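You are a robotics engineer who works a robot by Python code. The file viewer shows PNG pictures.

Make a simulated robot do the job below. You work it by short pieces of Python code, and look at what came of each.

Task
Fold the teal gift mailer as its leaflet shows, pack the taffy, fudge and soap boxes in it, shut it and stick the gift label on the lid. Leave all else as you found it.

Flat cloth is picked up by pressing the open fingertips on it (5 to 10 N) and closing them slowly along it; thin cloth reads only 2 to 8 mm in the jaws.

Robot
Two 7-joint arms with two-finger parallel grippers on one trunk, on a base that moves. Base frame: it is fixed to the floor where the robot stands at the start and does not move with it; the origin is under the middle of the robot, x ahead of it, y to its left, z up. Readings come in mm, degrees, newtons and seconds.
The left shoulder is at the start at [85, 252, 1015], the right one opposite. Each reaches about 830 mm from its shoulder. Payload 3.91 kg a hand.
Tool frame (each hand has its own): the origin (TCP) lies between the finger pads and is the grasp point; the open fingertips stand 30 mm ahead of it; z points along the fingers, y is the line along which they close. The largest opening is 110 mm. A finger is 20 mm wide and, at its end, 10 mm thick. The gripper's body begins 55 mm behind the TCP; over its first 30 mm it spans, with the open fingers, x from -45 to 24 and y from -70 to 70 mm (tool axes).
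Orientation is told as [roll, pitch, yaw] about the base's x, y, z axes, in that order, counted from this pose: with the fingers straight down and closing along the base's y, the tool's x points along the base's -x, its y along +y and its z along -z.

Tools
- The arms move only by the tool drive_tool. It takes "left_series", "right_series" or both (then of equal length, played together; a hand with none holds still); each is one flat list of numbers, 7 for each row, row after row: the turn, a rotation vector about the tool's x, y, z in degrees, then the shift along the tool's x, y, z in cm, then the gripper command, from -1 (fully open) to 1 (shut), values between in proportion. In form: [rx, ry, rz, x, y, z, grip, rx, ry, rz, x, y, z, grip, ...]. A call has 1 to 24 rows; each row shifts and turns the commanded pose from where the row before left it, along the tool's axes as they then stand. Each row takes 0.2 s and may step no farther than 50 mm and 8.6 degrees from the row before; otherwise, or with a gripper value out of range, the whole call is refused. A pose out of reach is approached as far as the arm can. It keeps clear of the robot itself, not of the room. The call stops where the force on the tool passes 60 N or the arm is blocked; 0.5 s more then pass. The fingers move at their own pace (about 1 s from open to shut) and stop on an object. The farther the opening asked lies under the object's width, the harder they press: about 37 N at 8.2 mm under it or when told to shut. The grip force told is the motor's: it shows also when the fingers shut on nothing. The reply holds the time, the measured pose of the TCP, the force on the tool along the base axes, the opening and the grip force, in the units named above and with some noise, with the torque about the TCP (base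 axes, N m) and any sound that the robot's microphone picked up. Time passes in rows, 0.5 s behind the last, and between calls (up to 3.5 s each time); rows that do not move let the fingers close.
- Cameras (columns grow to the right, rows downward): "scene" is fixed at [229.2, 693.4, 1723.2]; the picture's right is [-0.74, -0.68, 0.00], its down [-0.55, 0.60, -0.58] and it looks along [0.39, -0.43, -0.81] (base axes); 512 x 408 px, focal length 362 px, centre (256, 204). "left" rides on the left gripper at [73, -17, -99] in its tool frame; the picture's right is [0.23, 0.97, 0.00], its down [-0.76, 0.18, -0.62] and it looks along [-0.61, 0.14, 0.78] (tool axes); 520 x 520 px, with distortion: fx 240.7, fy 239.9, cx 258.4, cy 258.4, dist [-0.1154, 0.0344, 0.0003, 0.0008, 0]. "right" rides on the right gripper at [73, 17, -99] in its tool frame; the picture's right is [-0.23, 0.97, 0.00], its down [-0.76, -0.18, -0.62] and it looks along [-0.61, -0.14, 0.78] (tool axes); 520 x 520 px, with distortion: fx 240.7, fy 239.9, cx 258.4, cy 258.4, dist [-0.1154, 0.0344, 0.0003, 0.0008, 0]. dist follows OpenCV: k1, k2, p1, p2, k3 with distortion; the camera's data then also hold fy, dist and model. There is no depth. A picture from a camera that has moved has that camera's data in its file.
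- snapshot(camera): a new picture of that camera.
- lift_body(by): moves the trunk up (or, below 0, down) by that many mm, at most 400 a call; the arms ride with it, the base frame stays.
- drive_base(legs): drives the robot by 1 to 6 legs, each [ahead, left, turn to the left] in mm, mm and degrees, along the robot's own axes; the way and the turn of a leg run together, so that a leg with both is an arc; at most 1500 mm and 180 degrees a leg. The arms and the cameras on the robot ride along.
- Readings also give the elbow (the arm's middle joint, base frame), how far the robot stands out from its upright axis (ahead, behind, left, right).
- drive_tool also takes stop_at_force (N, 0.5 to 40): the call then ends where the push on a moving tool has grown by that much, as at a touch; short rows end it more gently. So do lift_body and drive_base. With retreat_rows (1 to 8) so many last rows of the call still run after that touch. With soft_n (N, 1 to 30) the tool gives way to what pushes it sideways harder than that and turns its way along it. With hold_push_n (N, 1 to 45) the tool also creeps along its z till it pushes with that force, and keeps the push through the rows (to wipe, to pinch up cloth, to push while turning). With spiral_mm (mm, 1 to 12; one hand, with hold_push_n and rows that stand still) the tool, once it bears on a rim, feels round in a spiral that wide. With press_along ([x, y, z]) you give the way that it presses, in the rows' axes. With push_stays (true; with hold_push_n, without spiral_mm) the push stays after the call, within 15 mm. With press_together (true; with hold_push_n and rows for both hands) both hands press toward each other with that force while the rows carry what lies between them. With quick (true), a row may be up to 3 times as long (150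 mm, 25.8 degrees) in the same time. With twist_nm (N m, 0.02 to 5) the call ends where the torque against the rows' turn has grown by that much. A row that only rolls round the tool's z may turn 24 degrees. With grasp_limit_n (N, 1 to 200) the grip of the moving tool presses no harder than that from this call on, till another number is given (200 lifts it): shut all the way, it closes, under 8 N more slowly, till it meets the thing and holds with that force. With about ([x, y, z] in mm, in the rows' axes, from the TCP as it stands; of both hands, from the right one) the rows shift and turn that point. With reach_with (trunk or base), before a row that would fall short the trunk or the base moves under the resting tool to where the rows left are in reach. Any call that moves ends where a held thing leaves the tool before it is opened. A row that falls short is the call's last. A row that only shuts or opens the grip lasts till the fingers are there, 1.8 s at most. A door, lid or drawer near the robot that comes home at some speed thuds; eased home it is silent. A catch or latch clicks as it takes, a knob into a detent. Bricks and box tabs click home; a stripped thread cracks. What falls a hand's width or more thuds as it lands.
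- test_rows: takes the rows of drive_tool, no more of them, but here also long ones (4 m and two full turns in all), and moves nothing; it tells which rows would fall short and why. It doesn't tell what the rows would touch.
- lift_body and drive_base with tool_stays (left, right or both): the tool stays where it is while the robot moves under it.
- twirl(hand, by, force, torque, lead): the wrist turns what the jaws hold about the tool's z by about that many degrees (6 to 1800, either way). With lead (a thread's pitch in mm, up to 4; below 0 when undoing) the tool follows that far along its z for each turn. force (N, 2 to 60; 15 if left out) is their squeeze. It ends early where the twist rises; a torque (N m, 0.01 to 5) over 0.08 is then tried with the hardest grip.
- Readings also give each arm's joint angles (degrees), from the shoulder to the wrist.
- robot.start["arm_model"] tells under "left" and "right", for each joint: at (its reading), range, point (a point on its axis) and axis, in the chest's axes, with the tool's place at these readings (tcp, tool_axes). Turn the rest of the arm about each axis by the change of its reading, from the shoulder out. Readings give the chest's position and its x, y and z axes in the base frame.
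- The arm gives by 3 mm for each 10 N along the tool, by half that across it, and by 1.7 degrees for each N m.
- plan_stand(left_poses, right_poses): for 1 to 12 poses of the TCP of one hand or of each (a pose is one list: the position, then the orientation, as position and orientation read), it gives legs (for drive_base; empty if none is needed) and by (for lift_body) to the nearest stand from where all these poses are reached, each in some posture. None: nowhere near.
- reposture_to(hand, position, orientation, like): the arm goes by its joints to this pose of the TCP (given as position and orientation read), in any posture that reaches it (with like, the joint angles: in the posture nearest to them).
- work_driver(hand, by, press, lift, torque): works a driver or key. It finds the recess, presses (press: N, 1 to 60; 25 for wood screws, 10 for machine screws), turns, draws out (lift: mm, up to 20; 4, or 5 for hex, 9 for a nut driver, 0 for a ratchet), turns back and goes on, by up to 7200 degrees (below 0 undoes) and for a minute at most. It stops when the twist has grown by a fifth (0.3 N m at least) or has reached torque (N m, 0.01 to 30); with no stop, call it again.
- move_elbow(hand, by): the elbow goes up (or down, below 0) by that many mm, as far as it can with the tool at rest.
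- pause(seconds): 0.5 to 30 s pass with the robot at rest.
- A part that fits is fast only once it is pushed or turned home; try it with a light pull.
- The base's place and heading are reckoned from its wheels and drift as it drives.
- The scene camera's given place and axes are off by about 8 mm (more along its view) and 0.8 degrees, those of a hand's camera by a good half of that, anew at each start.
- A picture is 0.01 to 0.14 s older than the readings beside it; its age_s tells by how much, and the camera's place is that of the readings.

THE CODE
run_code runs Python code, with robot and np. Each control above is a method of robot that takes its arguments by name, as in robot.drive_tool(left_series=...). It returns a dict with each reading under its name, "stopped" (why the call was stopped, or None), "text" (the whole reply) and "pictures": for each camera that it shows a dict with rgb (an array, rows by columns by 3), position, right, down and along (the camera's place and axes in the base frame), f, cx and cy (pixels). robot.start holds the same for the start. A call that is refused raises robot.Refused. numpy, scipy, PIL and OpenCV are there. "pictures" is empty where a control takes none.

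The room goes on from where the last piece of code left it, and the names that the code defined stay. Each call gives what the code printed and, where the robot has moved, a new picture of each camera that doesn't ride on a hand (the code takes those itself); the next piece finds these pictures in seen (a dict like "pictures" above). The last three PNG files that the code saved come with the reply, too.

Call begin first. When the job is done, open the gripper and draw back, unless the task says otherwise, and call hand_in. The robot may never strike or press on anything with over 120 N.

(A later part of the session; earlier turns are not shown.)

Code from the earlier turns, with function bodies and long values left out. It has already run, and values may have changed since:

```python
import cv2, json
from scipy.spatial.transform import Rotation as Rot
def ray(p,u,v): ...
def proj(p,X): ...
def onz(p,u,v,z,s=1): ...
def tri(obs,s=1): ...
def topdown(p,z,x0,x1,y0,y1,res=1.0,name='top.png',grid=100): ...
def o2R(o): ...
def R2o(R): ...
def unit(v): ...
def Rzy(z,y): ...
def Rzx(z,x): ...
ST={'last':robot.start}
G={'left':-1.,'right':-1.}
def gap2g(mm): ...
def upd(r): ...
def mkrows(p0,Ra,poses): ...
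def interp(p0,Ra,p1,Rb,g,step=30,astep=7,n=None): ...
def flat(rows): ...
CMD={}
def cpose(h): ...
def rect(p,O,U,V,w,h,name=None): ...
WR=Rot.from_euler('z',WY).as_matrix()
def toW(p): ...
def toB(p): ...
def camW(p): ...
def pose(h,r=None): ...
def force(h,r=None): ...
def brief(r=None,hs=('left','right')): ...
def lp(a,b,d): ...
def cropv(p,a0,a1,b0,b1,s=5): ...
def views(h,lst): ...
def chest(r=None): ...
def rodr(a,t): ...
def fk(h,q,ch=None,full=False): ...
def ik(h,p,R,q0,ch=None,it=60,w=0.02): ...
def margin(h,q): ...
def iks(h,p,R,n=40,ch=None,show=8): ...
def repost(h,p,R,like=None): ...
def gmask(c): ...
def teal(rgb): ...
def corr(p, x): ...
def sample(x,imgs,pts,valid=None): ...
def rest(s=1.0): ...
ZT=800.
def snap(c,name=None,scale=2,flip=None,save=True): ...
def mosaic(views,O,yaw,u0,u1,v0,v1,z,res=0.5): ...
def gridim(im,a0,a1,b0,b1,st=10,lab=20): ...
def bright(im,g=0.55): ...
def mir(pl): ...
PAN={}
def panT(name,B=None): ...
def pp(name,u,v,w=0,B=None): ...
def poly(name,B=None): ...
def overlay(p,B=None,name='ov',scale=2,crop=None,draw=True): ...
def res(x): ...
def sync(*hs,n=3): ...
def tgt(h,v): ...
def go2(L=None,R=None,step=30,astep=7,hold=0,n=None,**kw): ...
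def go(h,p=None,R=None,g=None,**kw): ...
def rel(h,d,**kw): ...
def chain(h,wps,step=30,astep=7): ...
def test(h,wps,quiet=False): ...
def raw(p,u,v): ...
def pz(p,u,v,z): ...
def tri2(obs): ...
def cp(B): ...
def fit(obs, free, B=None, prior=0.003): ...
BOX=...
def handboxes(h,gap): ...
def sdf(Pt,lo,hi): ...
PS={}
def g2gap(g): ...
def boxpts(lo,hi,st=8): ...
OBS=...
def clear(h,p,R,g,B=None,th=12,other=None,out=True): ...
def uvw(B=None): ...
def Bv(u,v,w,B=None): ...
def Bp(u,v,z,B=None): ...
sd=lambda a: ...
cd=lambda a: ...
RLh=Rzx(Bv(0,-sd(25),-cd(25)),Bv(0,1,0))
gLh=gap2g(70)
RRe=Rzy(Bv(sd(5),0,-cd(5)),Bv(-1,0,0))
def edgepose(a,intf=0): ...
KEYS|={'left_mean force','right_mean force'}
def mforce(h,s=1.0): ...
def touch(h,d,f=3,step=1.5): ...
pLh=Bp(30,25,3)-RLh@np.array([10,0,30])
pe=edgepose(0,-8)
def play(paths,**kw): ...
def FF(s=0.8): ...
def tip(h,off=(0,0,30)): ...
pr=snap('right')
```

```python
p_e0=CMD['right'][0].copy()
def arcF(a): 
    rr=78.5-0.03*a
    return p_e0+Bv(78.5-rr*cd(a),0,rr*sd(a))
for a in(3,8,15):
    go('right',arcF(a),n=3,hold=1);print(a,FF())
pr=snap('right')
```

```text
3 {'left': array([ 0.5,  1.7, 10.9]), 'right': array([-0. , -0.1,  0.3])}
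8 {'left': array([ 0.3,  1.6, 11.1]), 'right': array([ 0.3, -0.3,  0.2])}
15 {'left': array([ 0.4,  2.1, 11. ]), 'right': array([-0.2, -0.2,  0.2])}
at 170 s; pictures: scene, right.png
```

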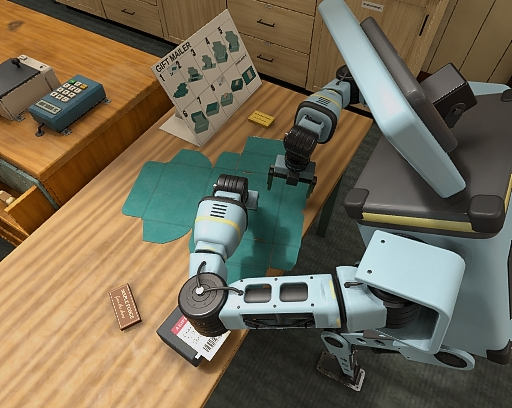

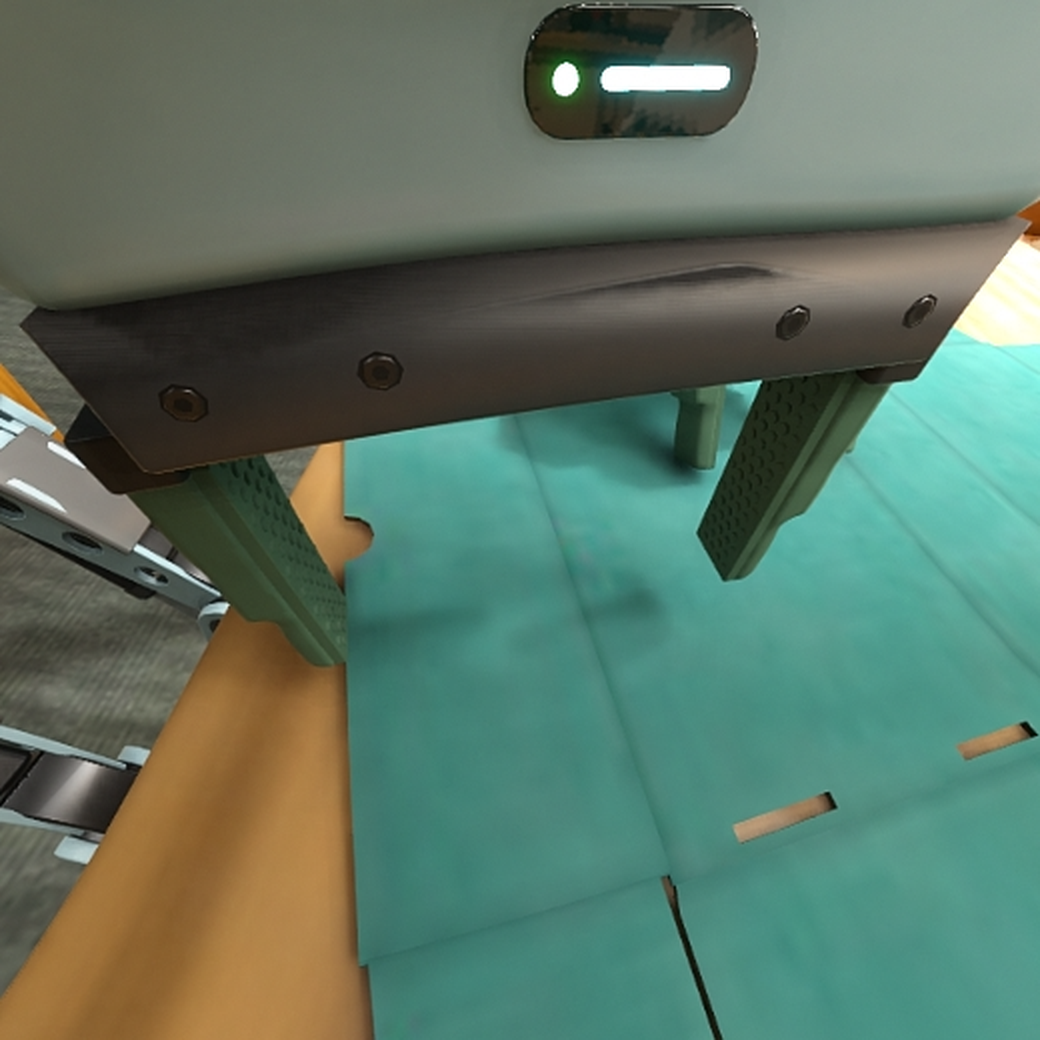

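```python
B=fit([(pr,'floor',-27,-122,832,800),(pr,'floor',-60,-122,736,832),(pr,'floor',27,-122,960,752),(pr,'floor',-83.5,-127,666,877),(pr,'F',-160.5,-126,360,965),(pr,'F',-149.5,0,373,537)],['x','y','yaw','F'])
pl=snap('left')
```

```text
{'x': 186.9, 'y': 65.4, 'yaw': 19.9, 'F': -1.8} res [ 0.6  0.7  0.2 -0.4 -0.6  0.7 -0.1 -1.3 -0.   0.4 -0.3  0.2]
at 170 s; pictures: left.png
```

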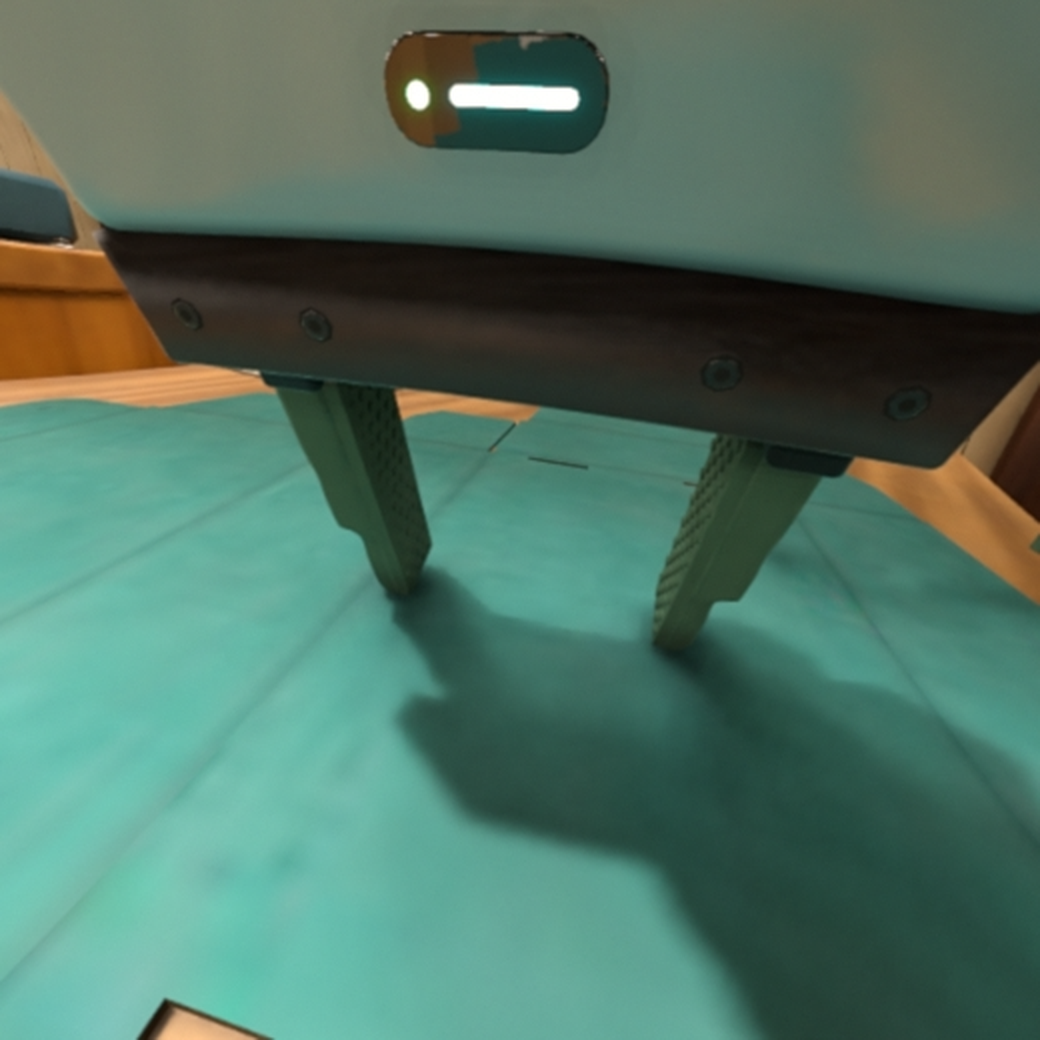

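```python
BOX.update(x=187.5,y=64.6,yaw=19.8)
rel('left',[0,0,-4],n=4,hold=1)
go('right',p_e0+Bv(-6,0,15));go('right',p_e0+Bv(-6,0,-0.8),n=5,hold=2);print(FF())
go('right',p_e0+Bv(1.8,0,-0.8),n=5,hold=2);print(FF())
for i in range(7):
    rel('right',Bv(0.1,0,0.7),hold=0);print(CMD['right'][0]-p_e0,FF(0.6))
pr=snap('right')
```

```text
{'left': array([-1.6,  5.1, 16.9]), 'right': array([ 0.2,  0. , -0.2])}
{'left': array([-0.4,  4.4, 16.6]), 'right': array([-5.1, -0.7, -0.4])}
[ 1.8  0.6 -0.1] {'left': array([ 0.5,  4.4, 16. ]), 'right': array([-6.9, -1.2, -0.2])}
[1.9 0.7 0.6] {'left': array([ 1.8,  3.1, 17.8]), 'right': array([-6.1, -0.4,  0.4])}
[2.  0.7 1.3] {'left': array([ 0.9,  3.1, 18.8]), 'right': array([ 0.6, -0. ,  0.2])}
[2.1 0.7 2. ] {'left': array([ 0.6,  3.2, 18.7]), 'right': array([ 0. ,  0. , -0.2])}
[2.2 0.8 2.7] {'left': array([ 0.9,  3.3, 18.6]), 'right': array([ 0. , -0.4, -0.6])}
[2.3 0.8 3.4] {'left': array([ 0.9,  3.1, 18.7]), 'right': array([-0.3,  0. , -0.2])}
[2.4 0.8 4.1] {'left': array([ 0.5,  2.8, 18.4]), 'right': array([-0.1,  0.1, -0.2])}
at 184 s; pictures: scene, right.png
```

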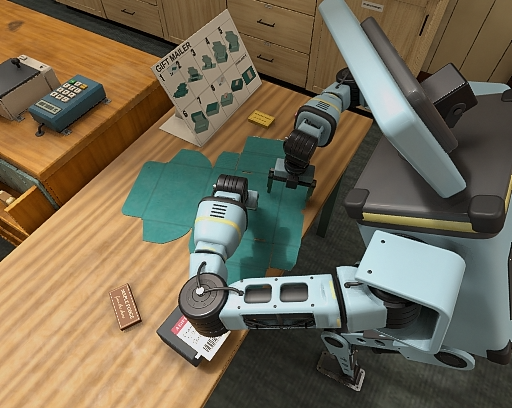

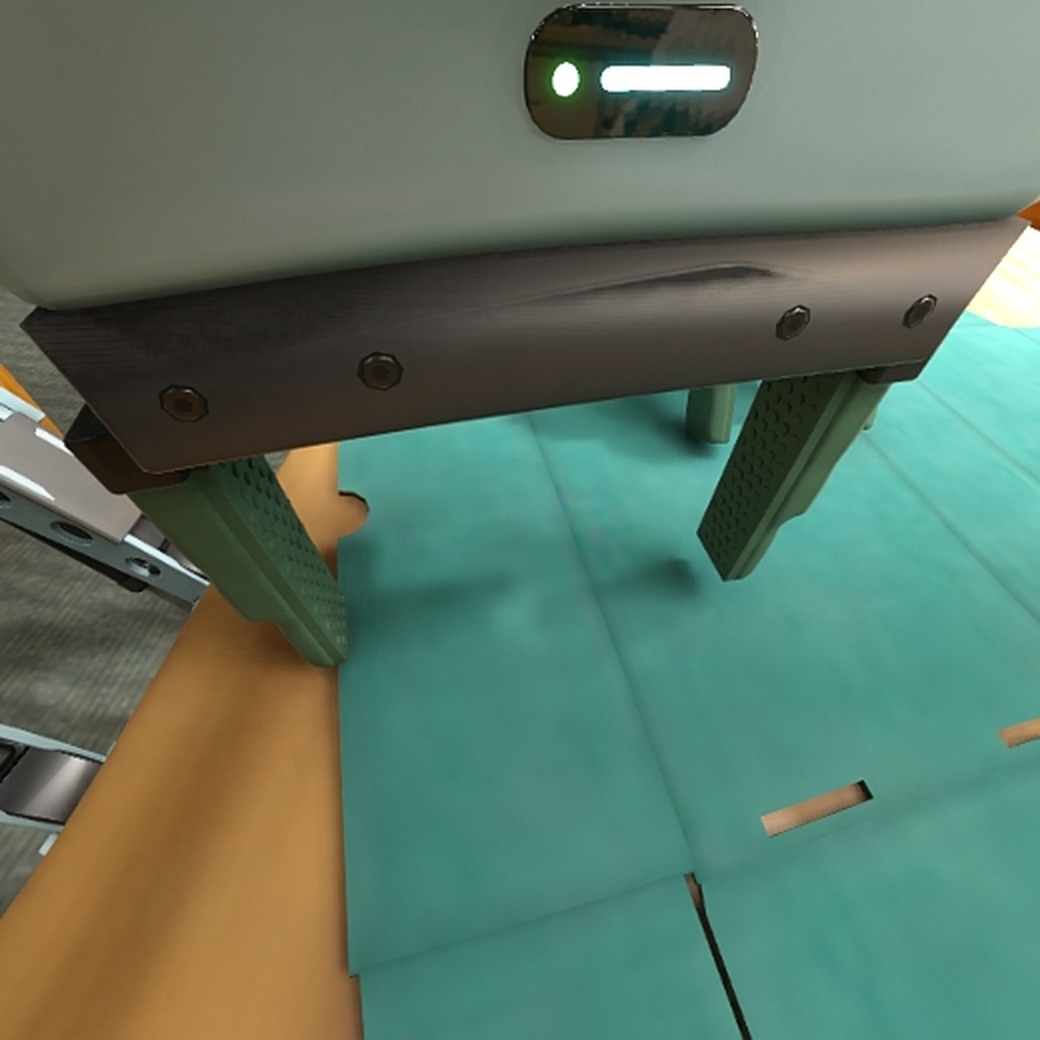

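```python
rel('right',[0,0,70]);rel('left',[0,0,80])
Ry=o2R([0,0,19.8])
pl_=Bp(78+10+8,235,30);pr_=Bp(78+10+8,-235,30)
clear('left',pl_,Ry,1);clear('right',pr_,Ry,1)
test('left',[(pl_+[0,0,90],Ry),(pl_,Ry),(pl_+Bv(-85,0,0),Ry)]);test('right',[(pr_+[0,0,90],Ry),(pr_,Ry),(pr_+Bv(-85,0,0),Ry)])
go2(L=(pl_+[0,0,90],Ry,1),R=(pr_+[0,0,90],Ry,1),hold=1)
go2(L=(pl_+[0,0,8],),R=(pr_+[0,0,8],),hold=2);sync()
go2(L=(pl_+[0,0,3],Ry),R=(pr_+[0,0,3],Ry),n=3,hold=2)
for i in range(8):
    f=FF(0.6);print(f);d={h:(0 if f[h][2]>0.8 else -0.8) for h in f}
    if not any(d.values()): break
    go2(L=(CMD['left'][0]+[0,0,d['left']],),R=(CMD['right'][0]+[0,0,d['right']],))
brief();pl=snap('left');pr=snap('right')
```

```text
l {'f-/PL': 11.3, 'f+/IL': 7.2, 'f-/IL': 6.8, 'f+/table': 0.0, 'f-/table': 0.0, 'body/disp': 5.2}
r {'f+/PR': 11.3, 'f+/IR': 6.8, 'f-/IR': 7.2, 'f+/table': 0.0, 'f-/table': 0.0}
left every row is in reach
right every row is in reach
{'left': array([ 0.1, -0.5, -0. ]), 'right': array([-0.2,  0.3, -0.1])}
{'left': array([ 0. ,  0.1, -0. ]), 'right': array([-0. , -0.3,  0.1])}
{'left': array([ 0.3,  0.4, -0.2]), 'right': array([-0.1, -0.1, -0.1])}
{'left': array([ 0.1,  0. , -0.3]), 'right': array([ 1.8, -0.7,  2. ])}
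{'left': array([ 0.3, -0.1, -0.1]), 'right': array([ 0.5, -0. ,  3. ])}
{'left': array([0.2, 0. , 2.4]), 'right': array([0.8, 0.3, 2.7])}
L p [198.7 317.5 830.1] o [ 0.   0.  19.7] F [0.2 0.8 2.3] gap 0.0 gf 29.4 q [108  53 -91 104  81 -82  72]
R p [ 357.8 -124.5  830.8] o [ 0.2 -0.2 19.9] F [1.3 0.4 2.8] gap 0.0 gf 26.4 q [106  17 -80  52  76 -87  15]
at 200 s; pictures: scene, left.png, right.png
```

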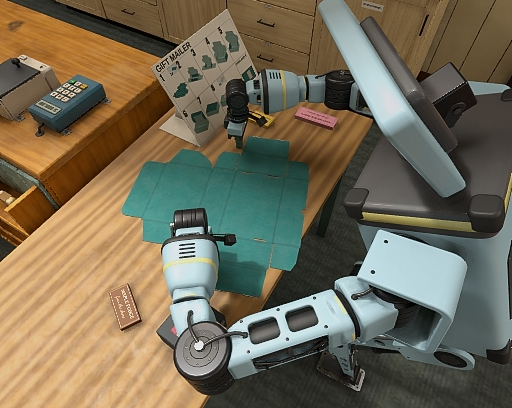

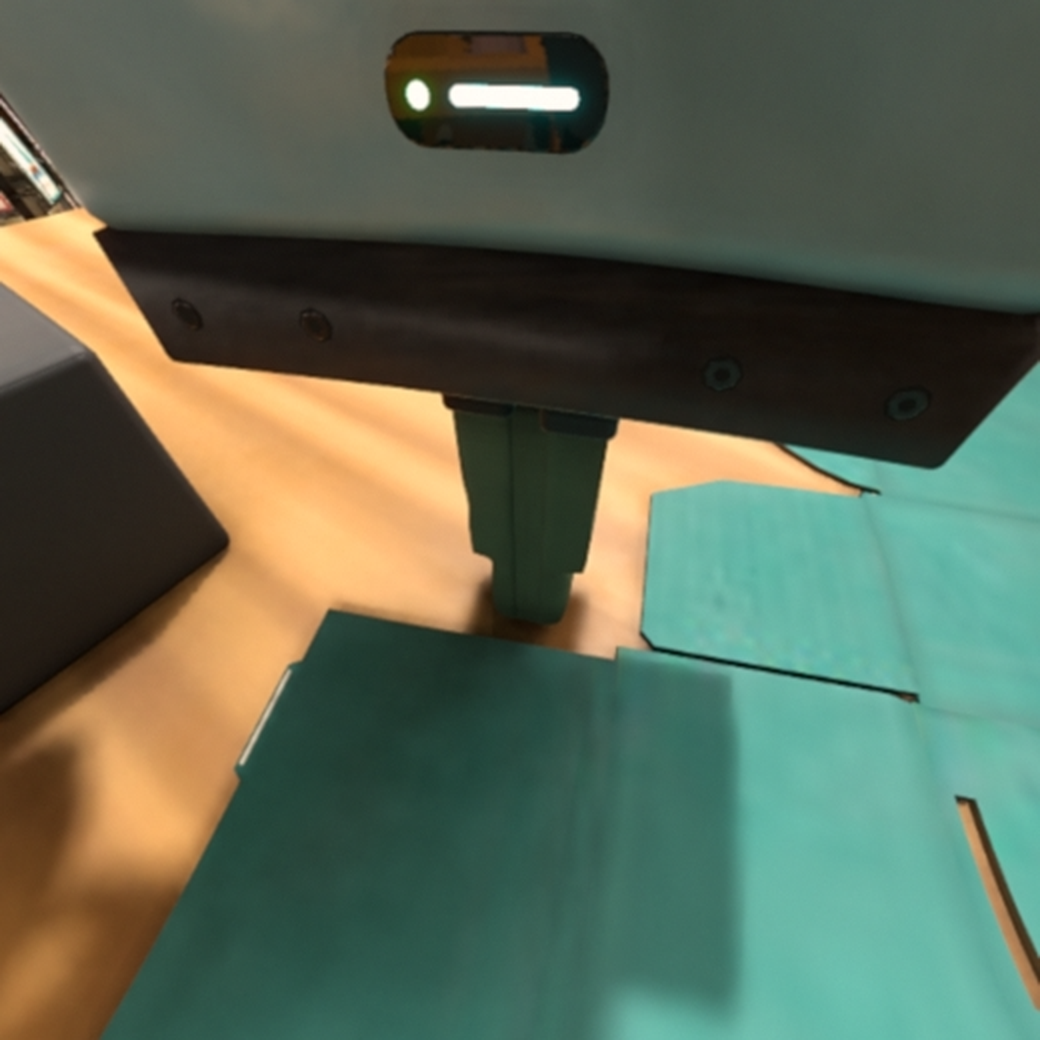

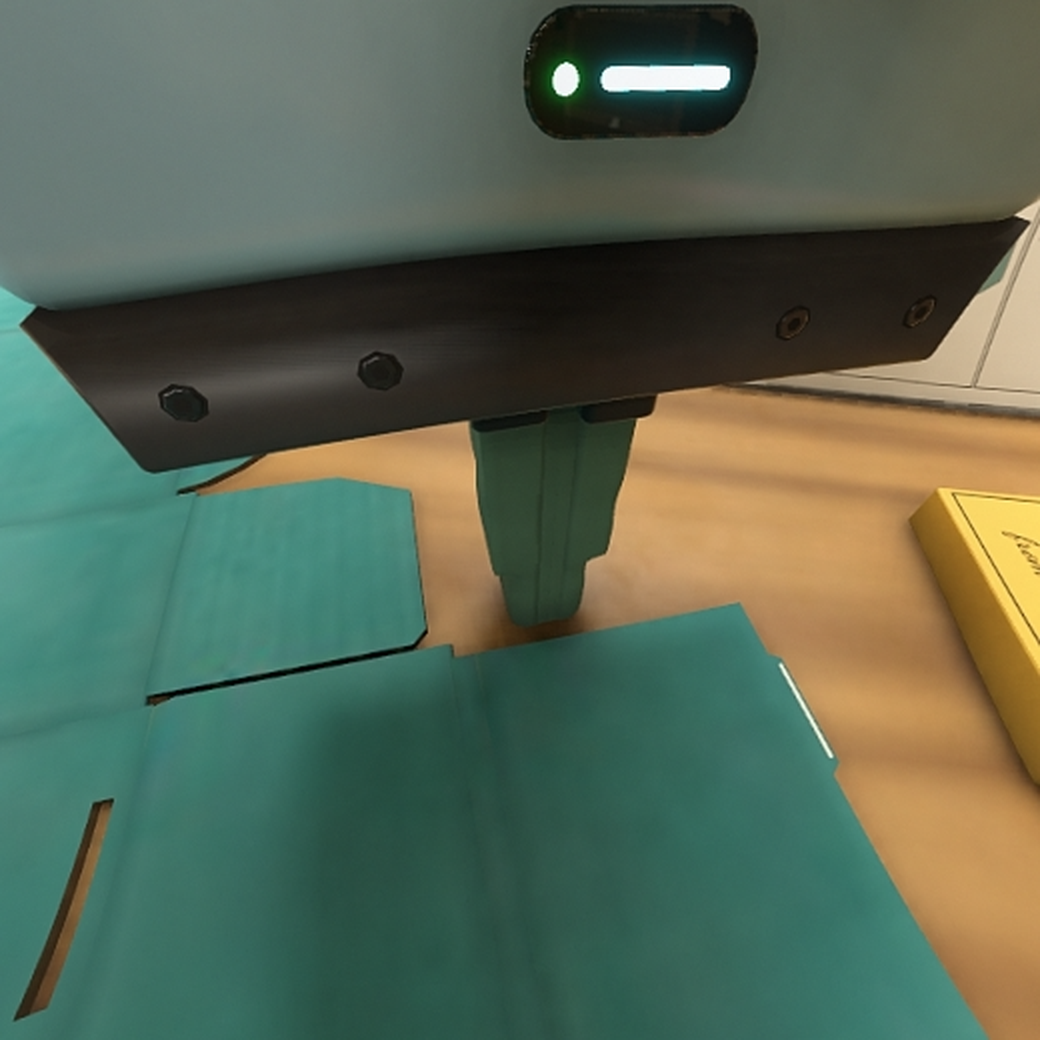

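```python
def lerpB(A,B,t): 
    C=cp(A)
    for k in('x','y','yaw'): C[k]=A[k]+(B[k]-A[k])*t
    return C
B0=cp(BOX);c=Bp(-35,0,0);B1=dict(cp(BOX),x=c[0],y=c[1]+6);B2=dict(cp(BOX),x=100,y=64,yaw=2)
seq=[lerpB(B0,B1,t) for t in np.linspace(0,1,7)]+[lerpB(B1,B2,t) for t in np.linspace(0,1,16)[1:]]
md=[]
for B in seq:
    W=np.vstack([PS[n]@panT(n,B)[0].T+panT(n,B)[1] for n in PAN]);md.append([round(sdf(W+[0,0,3],*OBS[k]).min()) for k in('leaflet','disp')])
print(md)
zl,zr=CMD['left'][0][2]+0.5,CMD['right'][0][2]+0.5
PL=[(np.r_[Bp(87.5,235,0,B)[:2],zl],o2R([0,0,B['yaw']]),1) for B in seq];PR=[(np.r_[Bp(87.5,-235,0,B)[:2],zr],o2R([0,0,B['yaw']]),1) for B in seq]
if min(min(m) for m in md)>6:
    play({'left':PL[:7],'right':PR[:7]});brief();pl=snap('left',save=False);overlay(pl,B1,'left');pr=snap('right',save=False);overlay(pr,B1,'right')
```

```text
[[22, 28], [22, 29], [23, 30], [24, 31], [25, 32], [26, 33], [27, 34], [23, 33], [19, 32], [14, 32], [10, 31], [9, 31], [14, 31], [19, 31], [24, 31], [29, 31], [33, 31], [38, 32], [41, 32], [34, 33], [28, 34], [21, 35]]
L p [157.7 308.2 829.5] o [ 0.1  0.  19.8] F [ 0.5  0.8 -0.1] gap 0.0 gf 29.3 q [109  56 -93 114  80 -82  78]
R p [ 317.7 -134.   830.2] o [ 0.2 -0.1 19.9] F [-0.1 -0.4  0. ] gap 0.0 gf 26.8 q [104  25 -79  70  76 -89  24]
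at 202 s; pictures: scene, left.png, right.png
```

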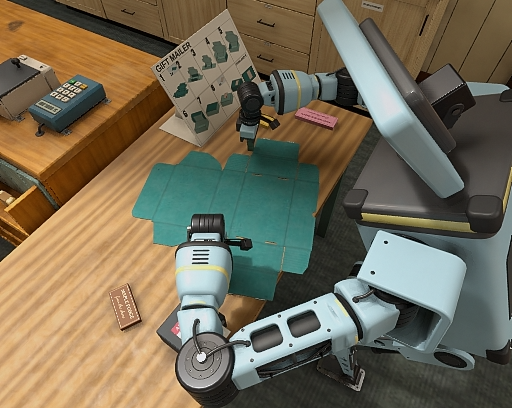

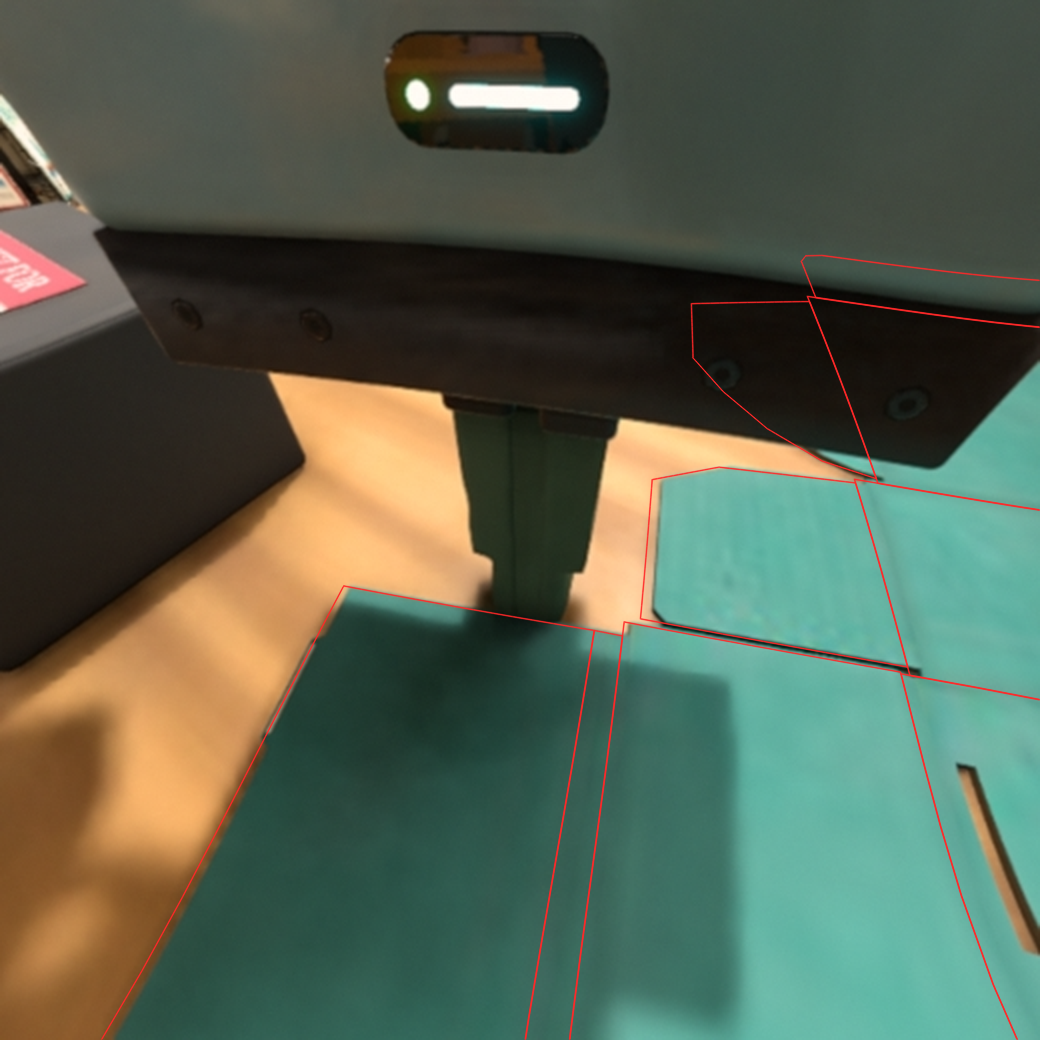

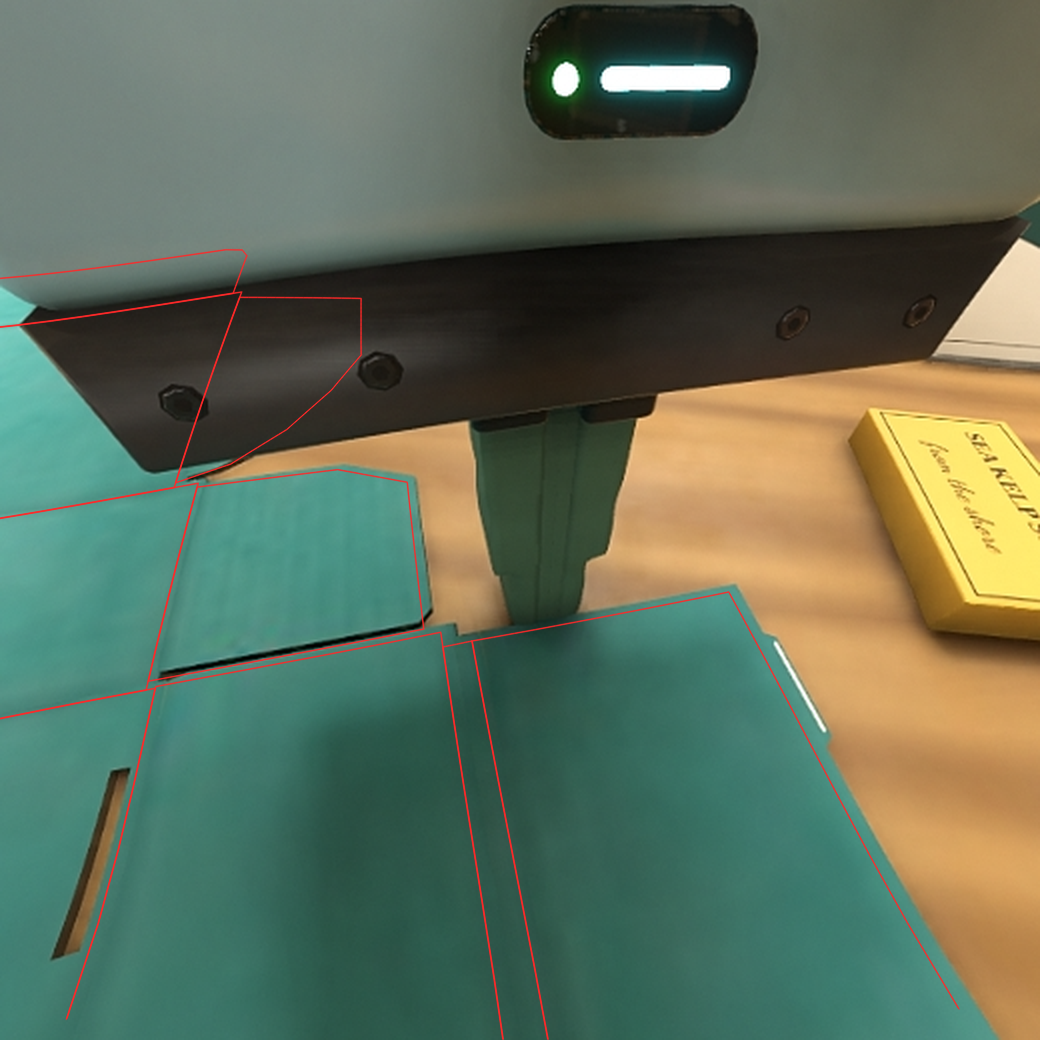

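```python
B1b=dict(cp(B1),x=B1['x']-22,y=B1['y']-1,yaw=17);B2=dict(cp(BOX),x=95,y=62,yaw=3)
seq=[lerpB(B1,B1b,t) for t in np.linspace(0,1,5)[1:]]+[lerpB(B1b,B2,t) for t in np.linspace(0,1,15)[1:]]
PL=[(np.r_[Bp(87.5,235,0,B)[:2],zl],o2R([0,0,B['yaw']]),1) for B in seq];PR=[(np.r_[Bp(87.5,-235,0,B)[:2],zr],o2R([0,0,B['yaw']]),1) for B in seq]
play({'left':PL,'right':PR});brief();pl=snap('left',save=False);overlay(pl,B2,'left');pr=snap('right',save=False);overlay(pr,B2,'right');
```

```text
L p [172.7 299.2 831.3] o [0.  0.3 3.1] F [-0.6  0.2  0.4] gap 0.0 gf 29.0 q [109  53 -93 111  81 -82  61]
R p [ 195.7 -169.3  830.7] o [-0.  -0.1  3.3] F [ 0.  -0.4  0. ] gap 0.0 gf 27.1 q [ 99  44 -79 105  75 -91  57]
at 206 s; pictures: scene, left.png, right.png
```

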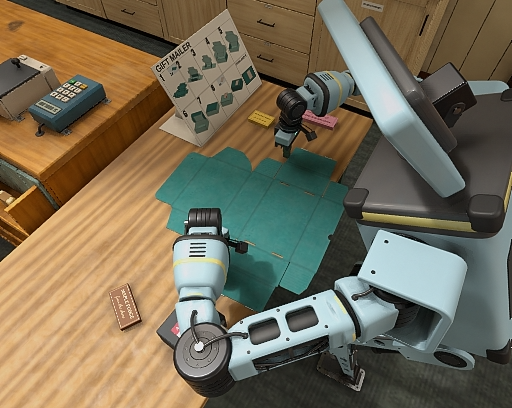

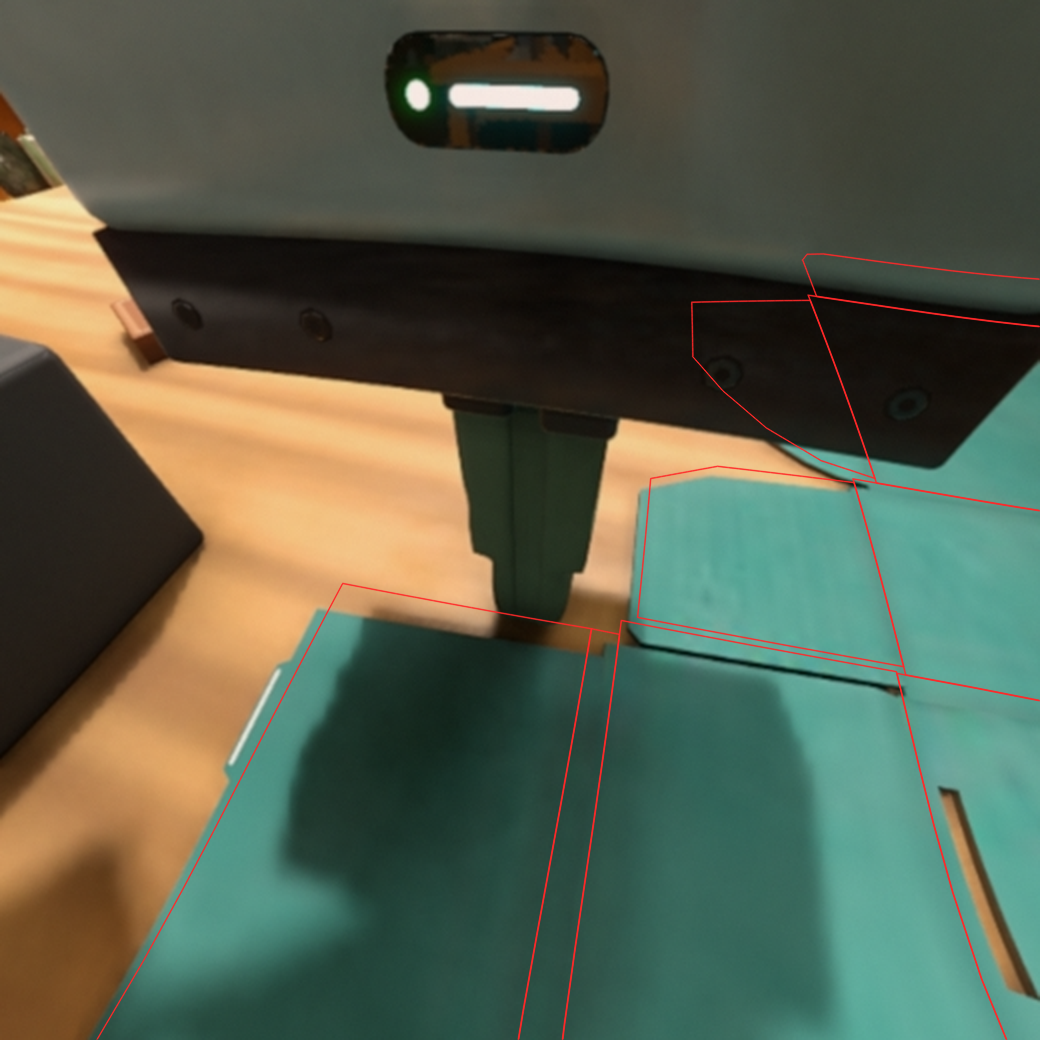

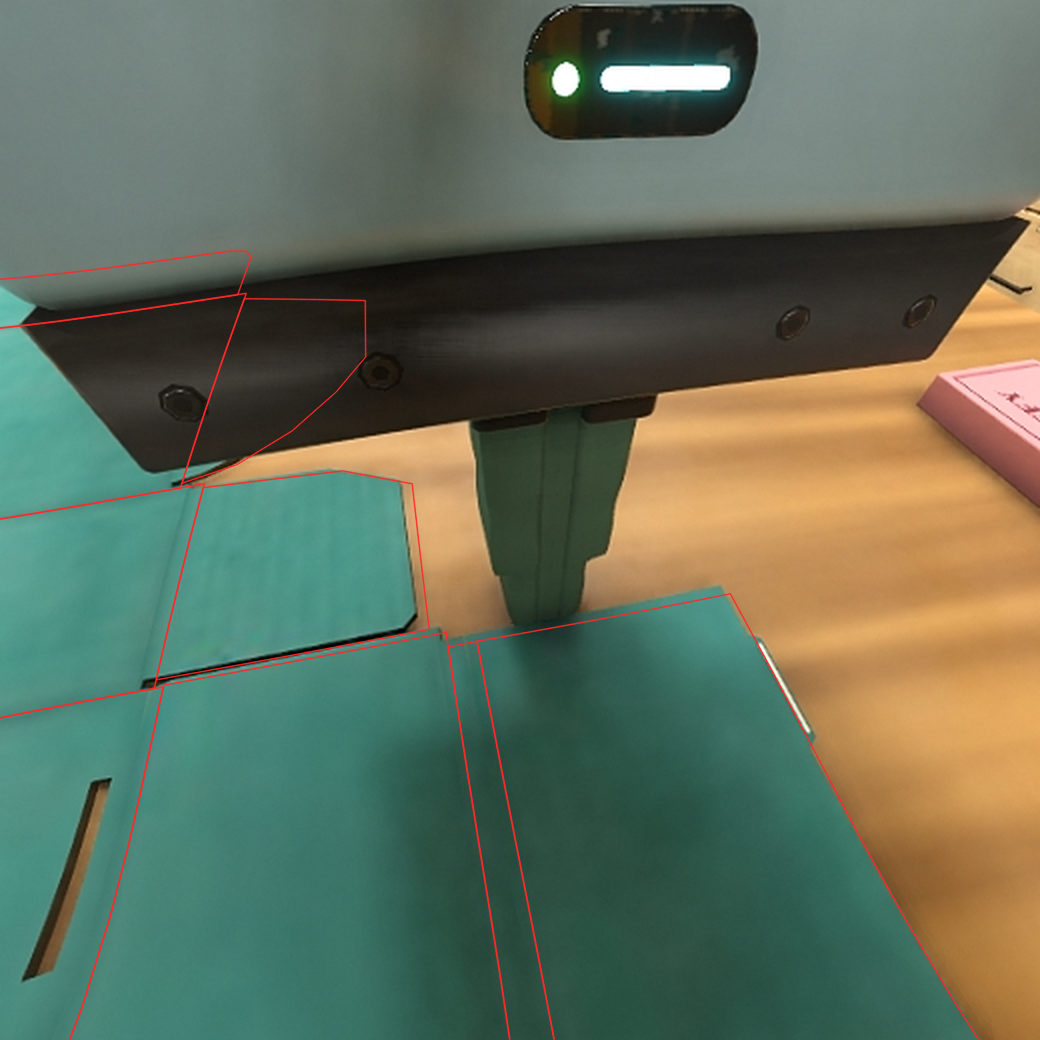

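```python
BOX=fit([(pl,'floor',60,122,949,790),(pl,'floor',27,122,1021,994),(pl,'IL',75.5,291,318,610),(pl,'SL',82.5,207,603,645),(pr,'floor',60,-122,101,780),(pr,'floor',27,-122,37,975),(pr,'IR',75.5,-291,721,587),(pr,'SR',82.5,-207,440,628)],['x','y','yaw'],B2)
go2(L=(CMD['left'][0]+[0,0,110],),R=(CMD['right'][0]+[0,0,110],))
RLh=Rzx(Bv(0,-sd(25),-cd(25)),Bv(0,1,0));pLh=Bp(30,25,3)-RLh@np.array([10,0,30])
RF=Rzy(Bv(sd(40),0,-cd(40)),Bv(-1,0,0))
def fpose(u,z,v=-55): return Bp(u,v,z)-RF@np.array([0,-10,30])   # leading tip corner
def fposeA(a):
    # tip corner path for wall angle a
    if a<=50:
        s=17.;e=np.array([-82-78.5*cd(a)-1.5*sd(a),1.5+78.5*sd(a)-1.5*cd(a)]);t=e+s*np.array([sd(40),-cd(40)])
    else:
        t=np.array([-82-61.5*cd(a)-1.5*sd(a),1.5+61.5*sd(a)-1.5*cd(a)])
    return fpose(*t)
for a in(0,25,50,90,115):
    B=cp(BOX);B['a']['F']=a;clear('right',fposeA(a),RF,1,B,other=(pLh,RLh,gLh))
test('left',[(pLh+[0,0,50],RLh),(pLh,RLh)])
test('right',[(fposeA(0)+[-25,-50,120],RF),(fposeA(0)+[-25,0,0],RF)]+[(fposeA(a),RF) for a in(0,25,50,90,115)])
```

```text
{'x': 90.3, 'y': 62.5, 'yaw': 4.4} res [ 1.9 -0.2  0.7  1.5  1.2 -1.5 -2.3 -1.3 -1.1 -2.7 -3.5 -0.8  0.9  0.3  2.6 -1.5]
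r {'f+/F': 9.5, 'f-/F': -0.5}
r {'f+/F': 9.9, 'f-/F': -0.1}
r {'f+/F': 10.0, 'f-/F': -0.0}
r {'f+/F': 7.7, 'f-/F': 0.3}
r {'f+/F': 4.5, 'f-/F': 0.3}
left every row is in reach
right right hand would fall short: row 1, 2, 3, 4, 5, 6, 7 (row 1: joint 4 at its end (1 is at the shoulder); short by 175.0 mm and 53.0 degrees; the last pose is in reach with the trunk moved by 50.0 mm; with reach_with the robot looks for a place from which the rows are in reach)
at 208 s; pictures: scene
```

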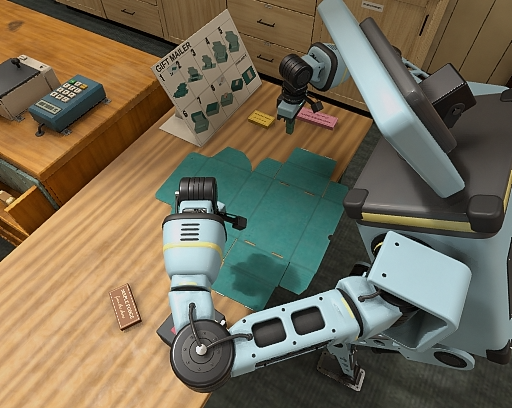

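```python
print(robot.plan_stand(right_poses=[[*toB(fposeA(a)),*R2o(WR@RF)] for a in(0,50,115)]+[[*toB(fposeA(0)+[-25,0,100]),*R2o(WR@RF)]],left_poses=[[*toB(pLh),*R2o(WR@RLh)]])['text'])
r=upd(robot.drive_base(legs=[[-150,20,0]]));r=upd(robot.lift_body(by=40));print(r['robot x, y, heading'],chest());sync()
test('left',[(pLh+[0,0,50],RLh),(pLh,RLh)])
test('right',[(fposeA(0)+[-25,-50,120],RF),(fposeA(0)+[-25,0,0],RF)]+[(fposeA(a),RF) for a in(0,25,50,90,115)])
brief()
```

```text
legs: [[-75.0, 0.0, 0.0]]
by: 100.0
[63.9, 71.3, 12.1] (array([-410.8,   58.3, 1159.1]), array([[ 0.9, -0. ,  0.4],
       [ 0. ,  1. ,  0. ],
       [-0.4,  0. ,  0.9]]))
left every row is in reach
right right hand would fall short: row 1, 2 (row 1: joint 4 at its end (1 is at the shoulder); short by 39.0 mm and 20.0 degrees; another posture of the arm reaches the last pose; with reach_with the robot looks for a place from which the rows are in reach)
L p [ 17.4 318.7 980.5] o [0.2 0.2 3.1] F [-0.4 -0.1  0.1] gap 0.0 gf 28.4 q [  93   48  -57  111   81 -110   59]
R p [  40.7 -151.6  980.4] o [-0.  -0.1  3.3] F [ 0.2 -0.4 -0.2] gap 0.0 gf 27.5 q [  90   38  -53  106   75 -114   55]
at 212 s; pictures: scene
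```

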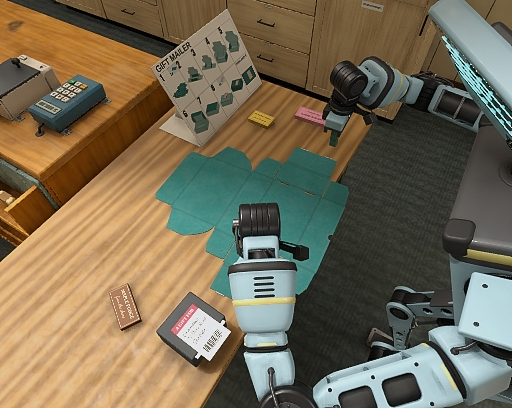

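```python
RF0=Rzy(Bv(sd(10),0,-cd(10)),Bv(-1,0,0))
pa=fposeA(0)+[-45,0,60]
ok=test('right',[([0,-60,950],RF0),(pa,RF0),(fposeA(0)+[-30,0,0],RF)]+[(fposeA(a),RF) for a in(0,25,50,90,115)])
print(pa,fposeA(0))
go('left',pLh+[0,0,50],RLh,gLh)
go('right',[0,-60,950],RF0,hold=2)
pl=snap('left',save=False);overlay(pl,None,'left');pr=snap('right',save=False);overlay(pr,None,'right');brief()
```

```text
right every row is in reach
[-126.5   -6.   863.5] [-81.5  -6.  803.5]
L p [118.2  93.4 883.7] o [  0.2 -25.4 -85.6] F [ 0.2 -0.5 -0.2] gap 69.8 gf 0.0 q [ 91  20 -68  79  79 -76 -34]
R p [ -0.1 -60.1 950.7] o [-9.7 -0.1 94.5] F [-0.1  0.2 -0.5] gap 0.0 gf 26.8 q [102  35 -77 118  73 -97 -14]
at 219 s; pictures: scene, left.png, right.png
```

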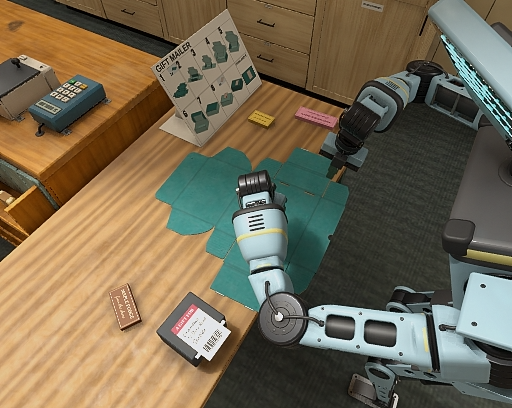

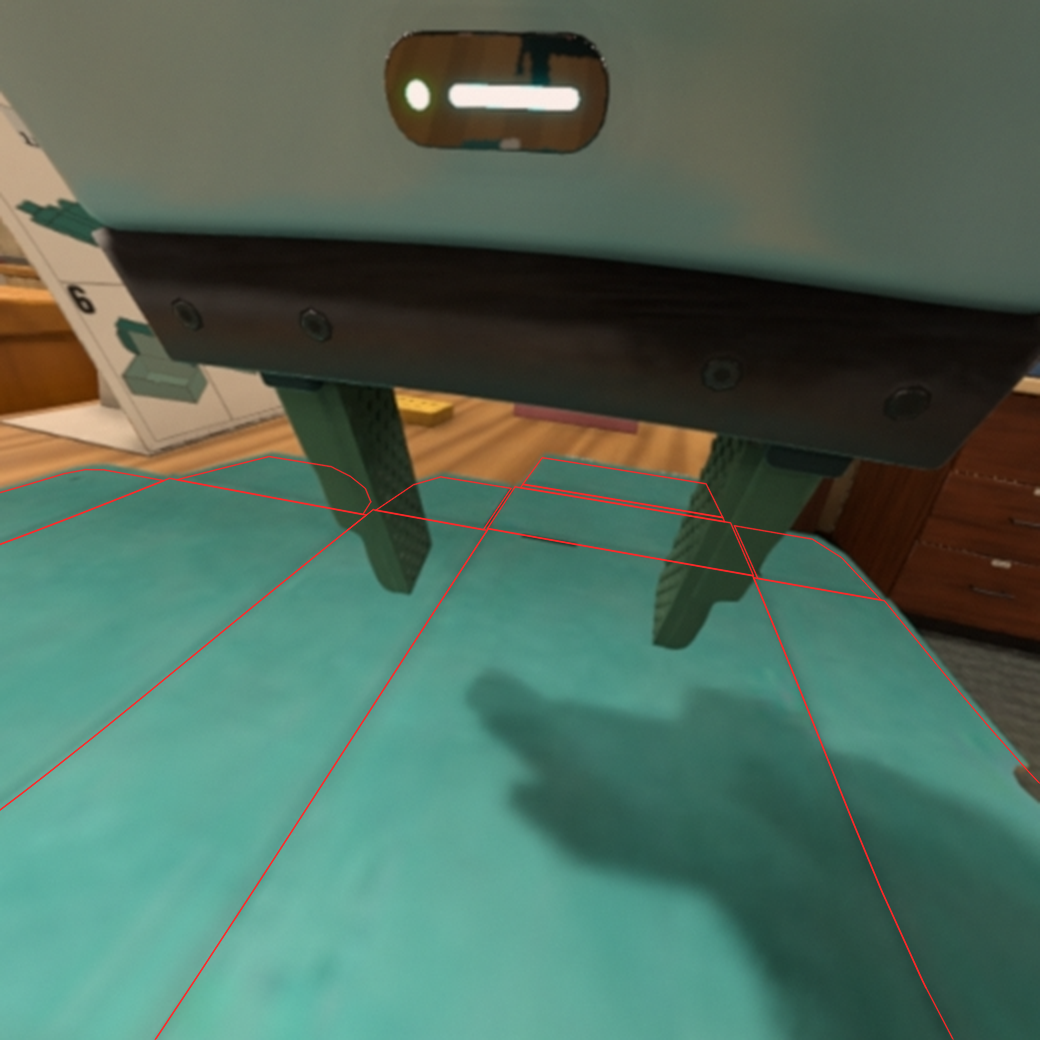

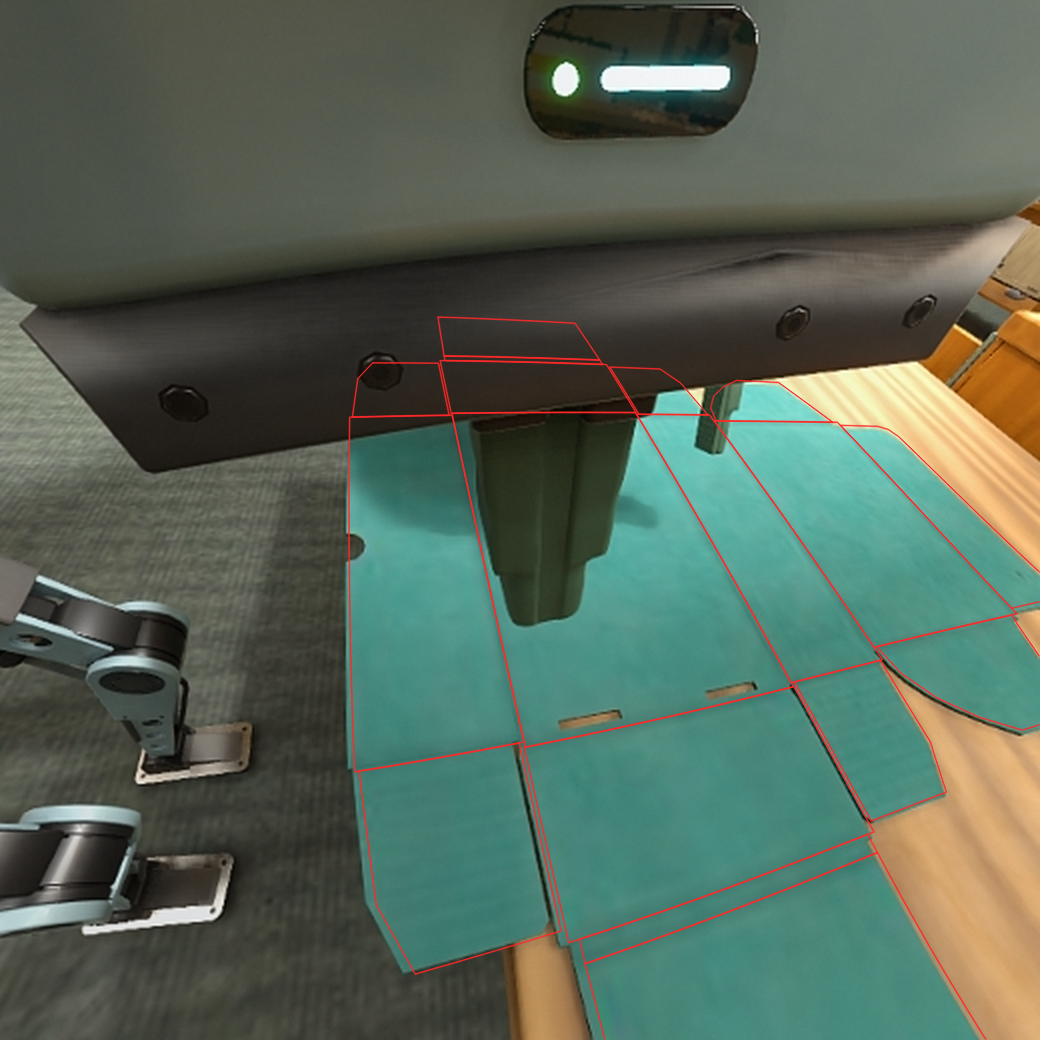

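```python
BOX['x']-=1.5
def press(h,target=12,d=(0,0,-1),maxd=20,k=1.7):
    d=unit(d);tot=0
    for i in range(12):
        f=-(mforce(h,0.6)@d)
        if abs(f-target)<max(1.2,0.12*target): break
        s=3 if f<1 else float(np.clip((target-f)/k*0.8,-4,4))
        if tot+s>maxd: print('press: max depth');break
        rel(h,d*s,n=2);tot+=s
    return f,tot
go('left',pLh+[0,0,2],step=15);print(press('left',13))
play({'right':chain('right',[(pa,RF0),(fposeA(0)+[-30,0,-3],RF),(fposeA(0)+[0,0,-3],RF)])});print(FF())
for a in(5,12,20,30,40,50):
    go('right',fposeA(a),n=3);print(a,FF())
pr=snap('right',save=False);B=cp(BOX);B['a']['F']=50;overlay(pr,B,'right');
```

```text
(np.float64(12.889999999999999), 9.55529411764706)
{'left': array([-1.2,  1.8, 12.9]), 'right': array([ 0. , -0.4,  0.1])}
5 {'left': array([-1.3,  1.8, 12.3]), 'right': array([-0.4,  0.6, -0. ])}
12 {'left': array([-1. ,  1.8, 12.3]), 'right': array([-2. , -2.1, -1.9])}
20 {'left': array([ 0.3,  1.6, 12.2]), 'right': array([-3.6, -2. , -2.8])}
30 {'left': array([ 1.2,  2. , 11.8]), 'right': array([-4.5, -3.2, -2.6])}
40 {'left': array([ 1.9,  1.8, 11.8]), 'right': array([-4.6, -3.1, -2.2])}
50 {'left': array([ 2.1,  1.6, 12.1]), 'right': array([-5.2, -2.3, -0.7])}
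at 239 s; pictures: scene, right.png
```

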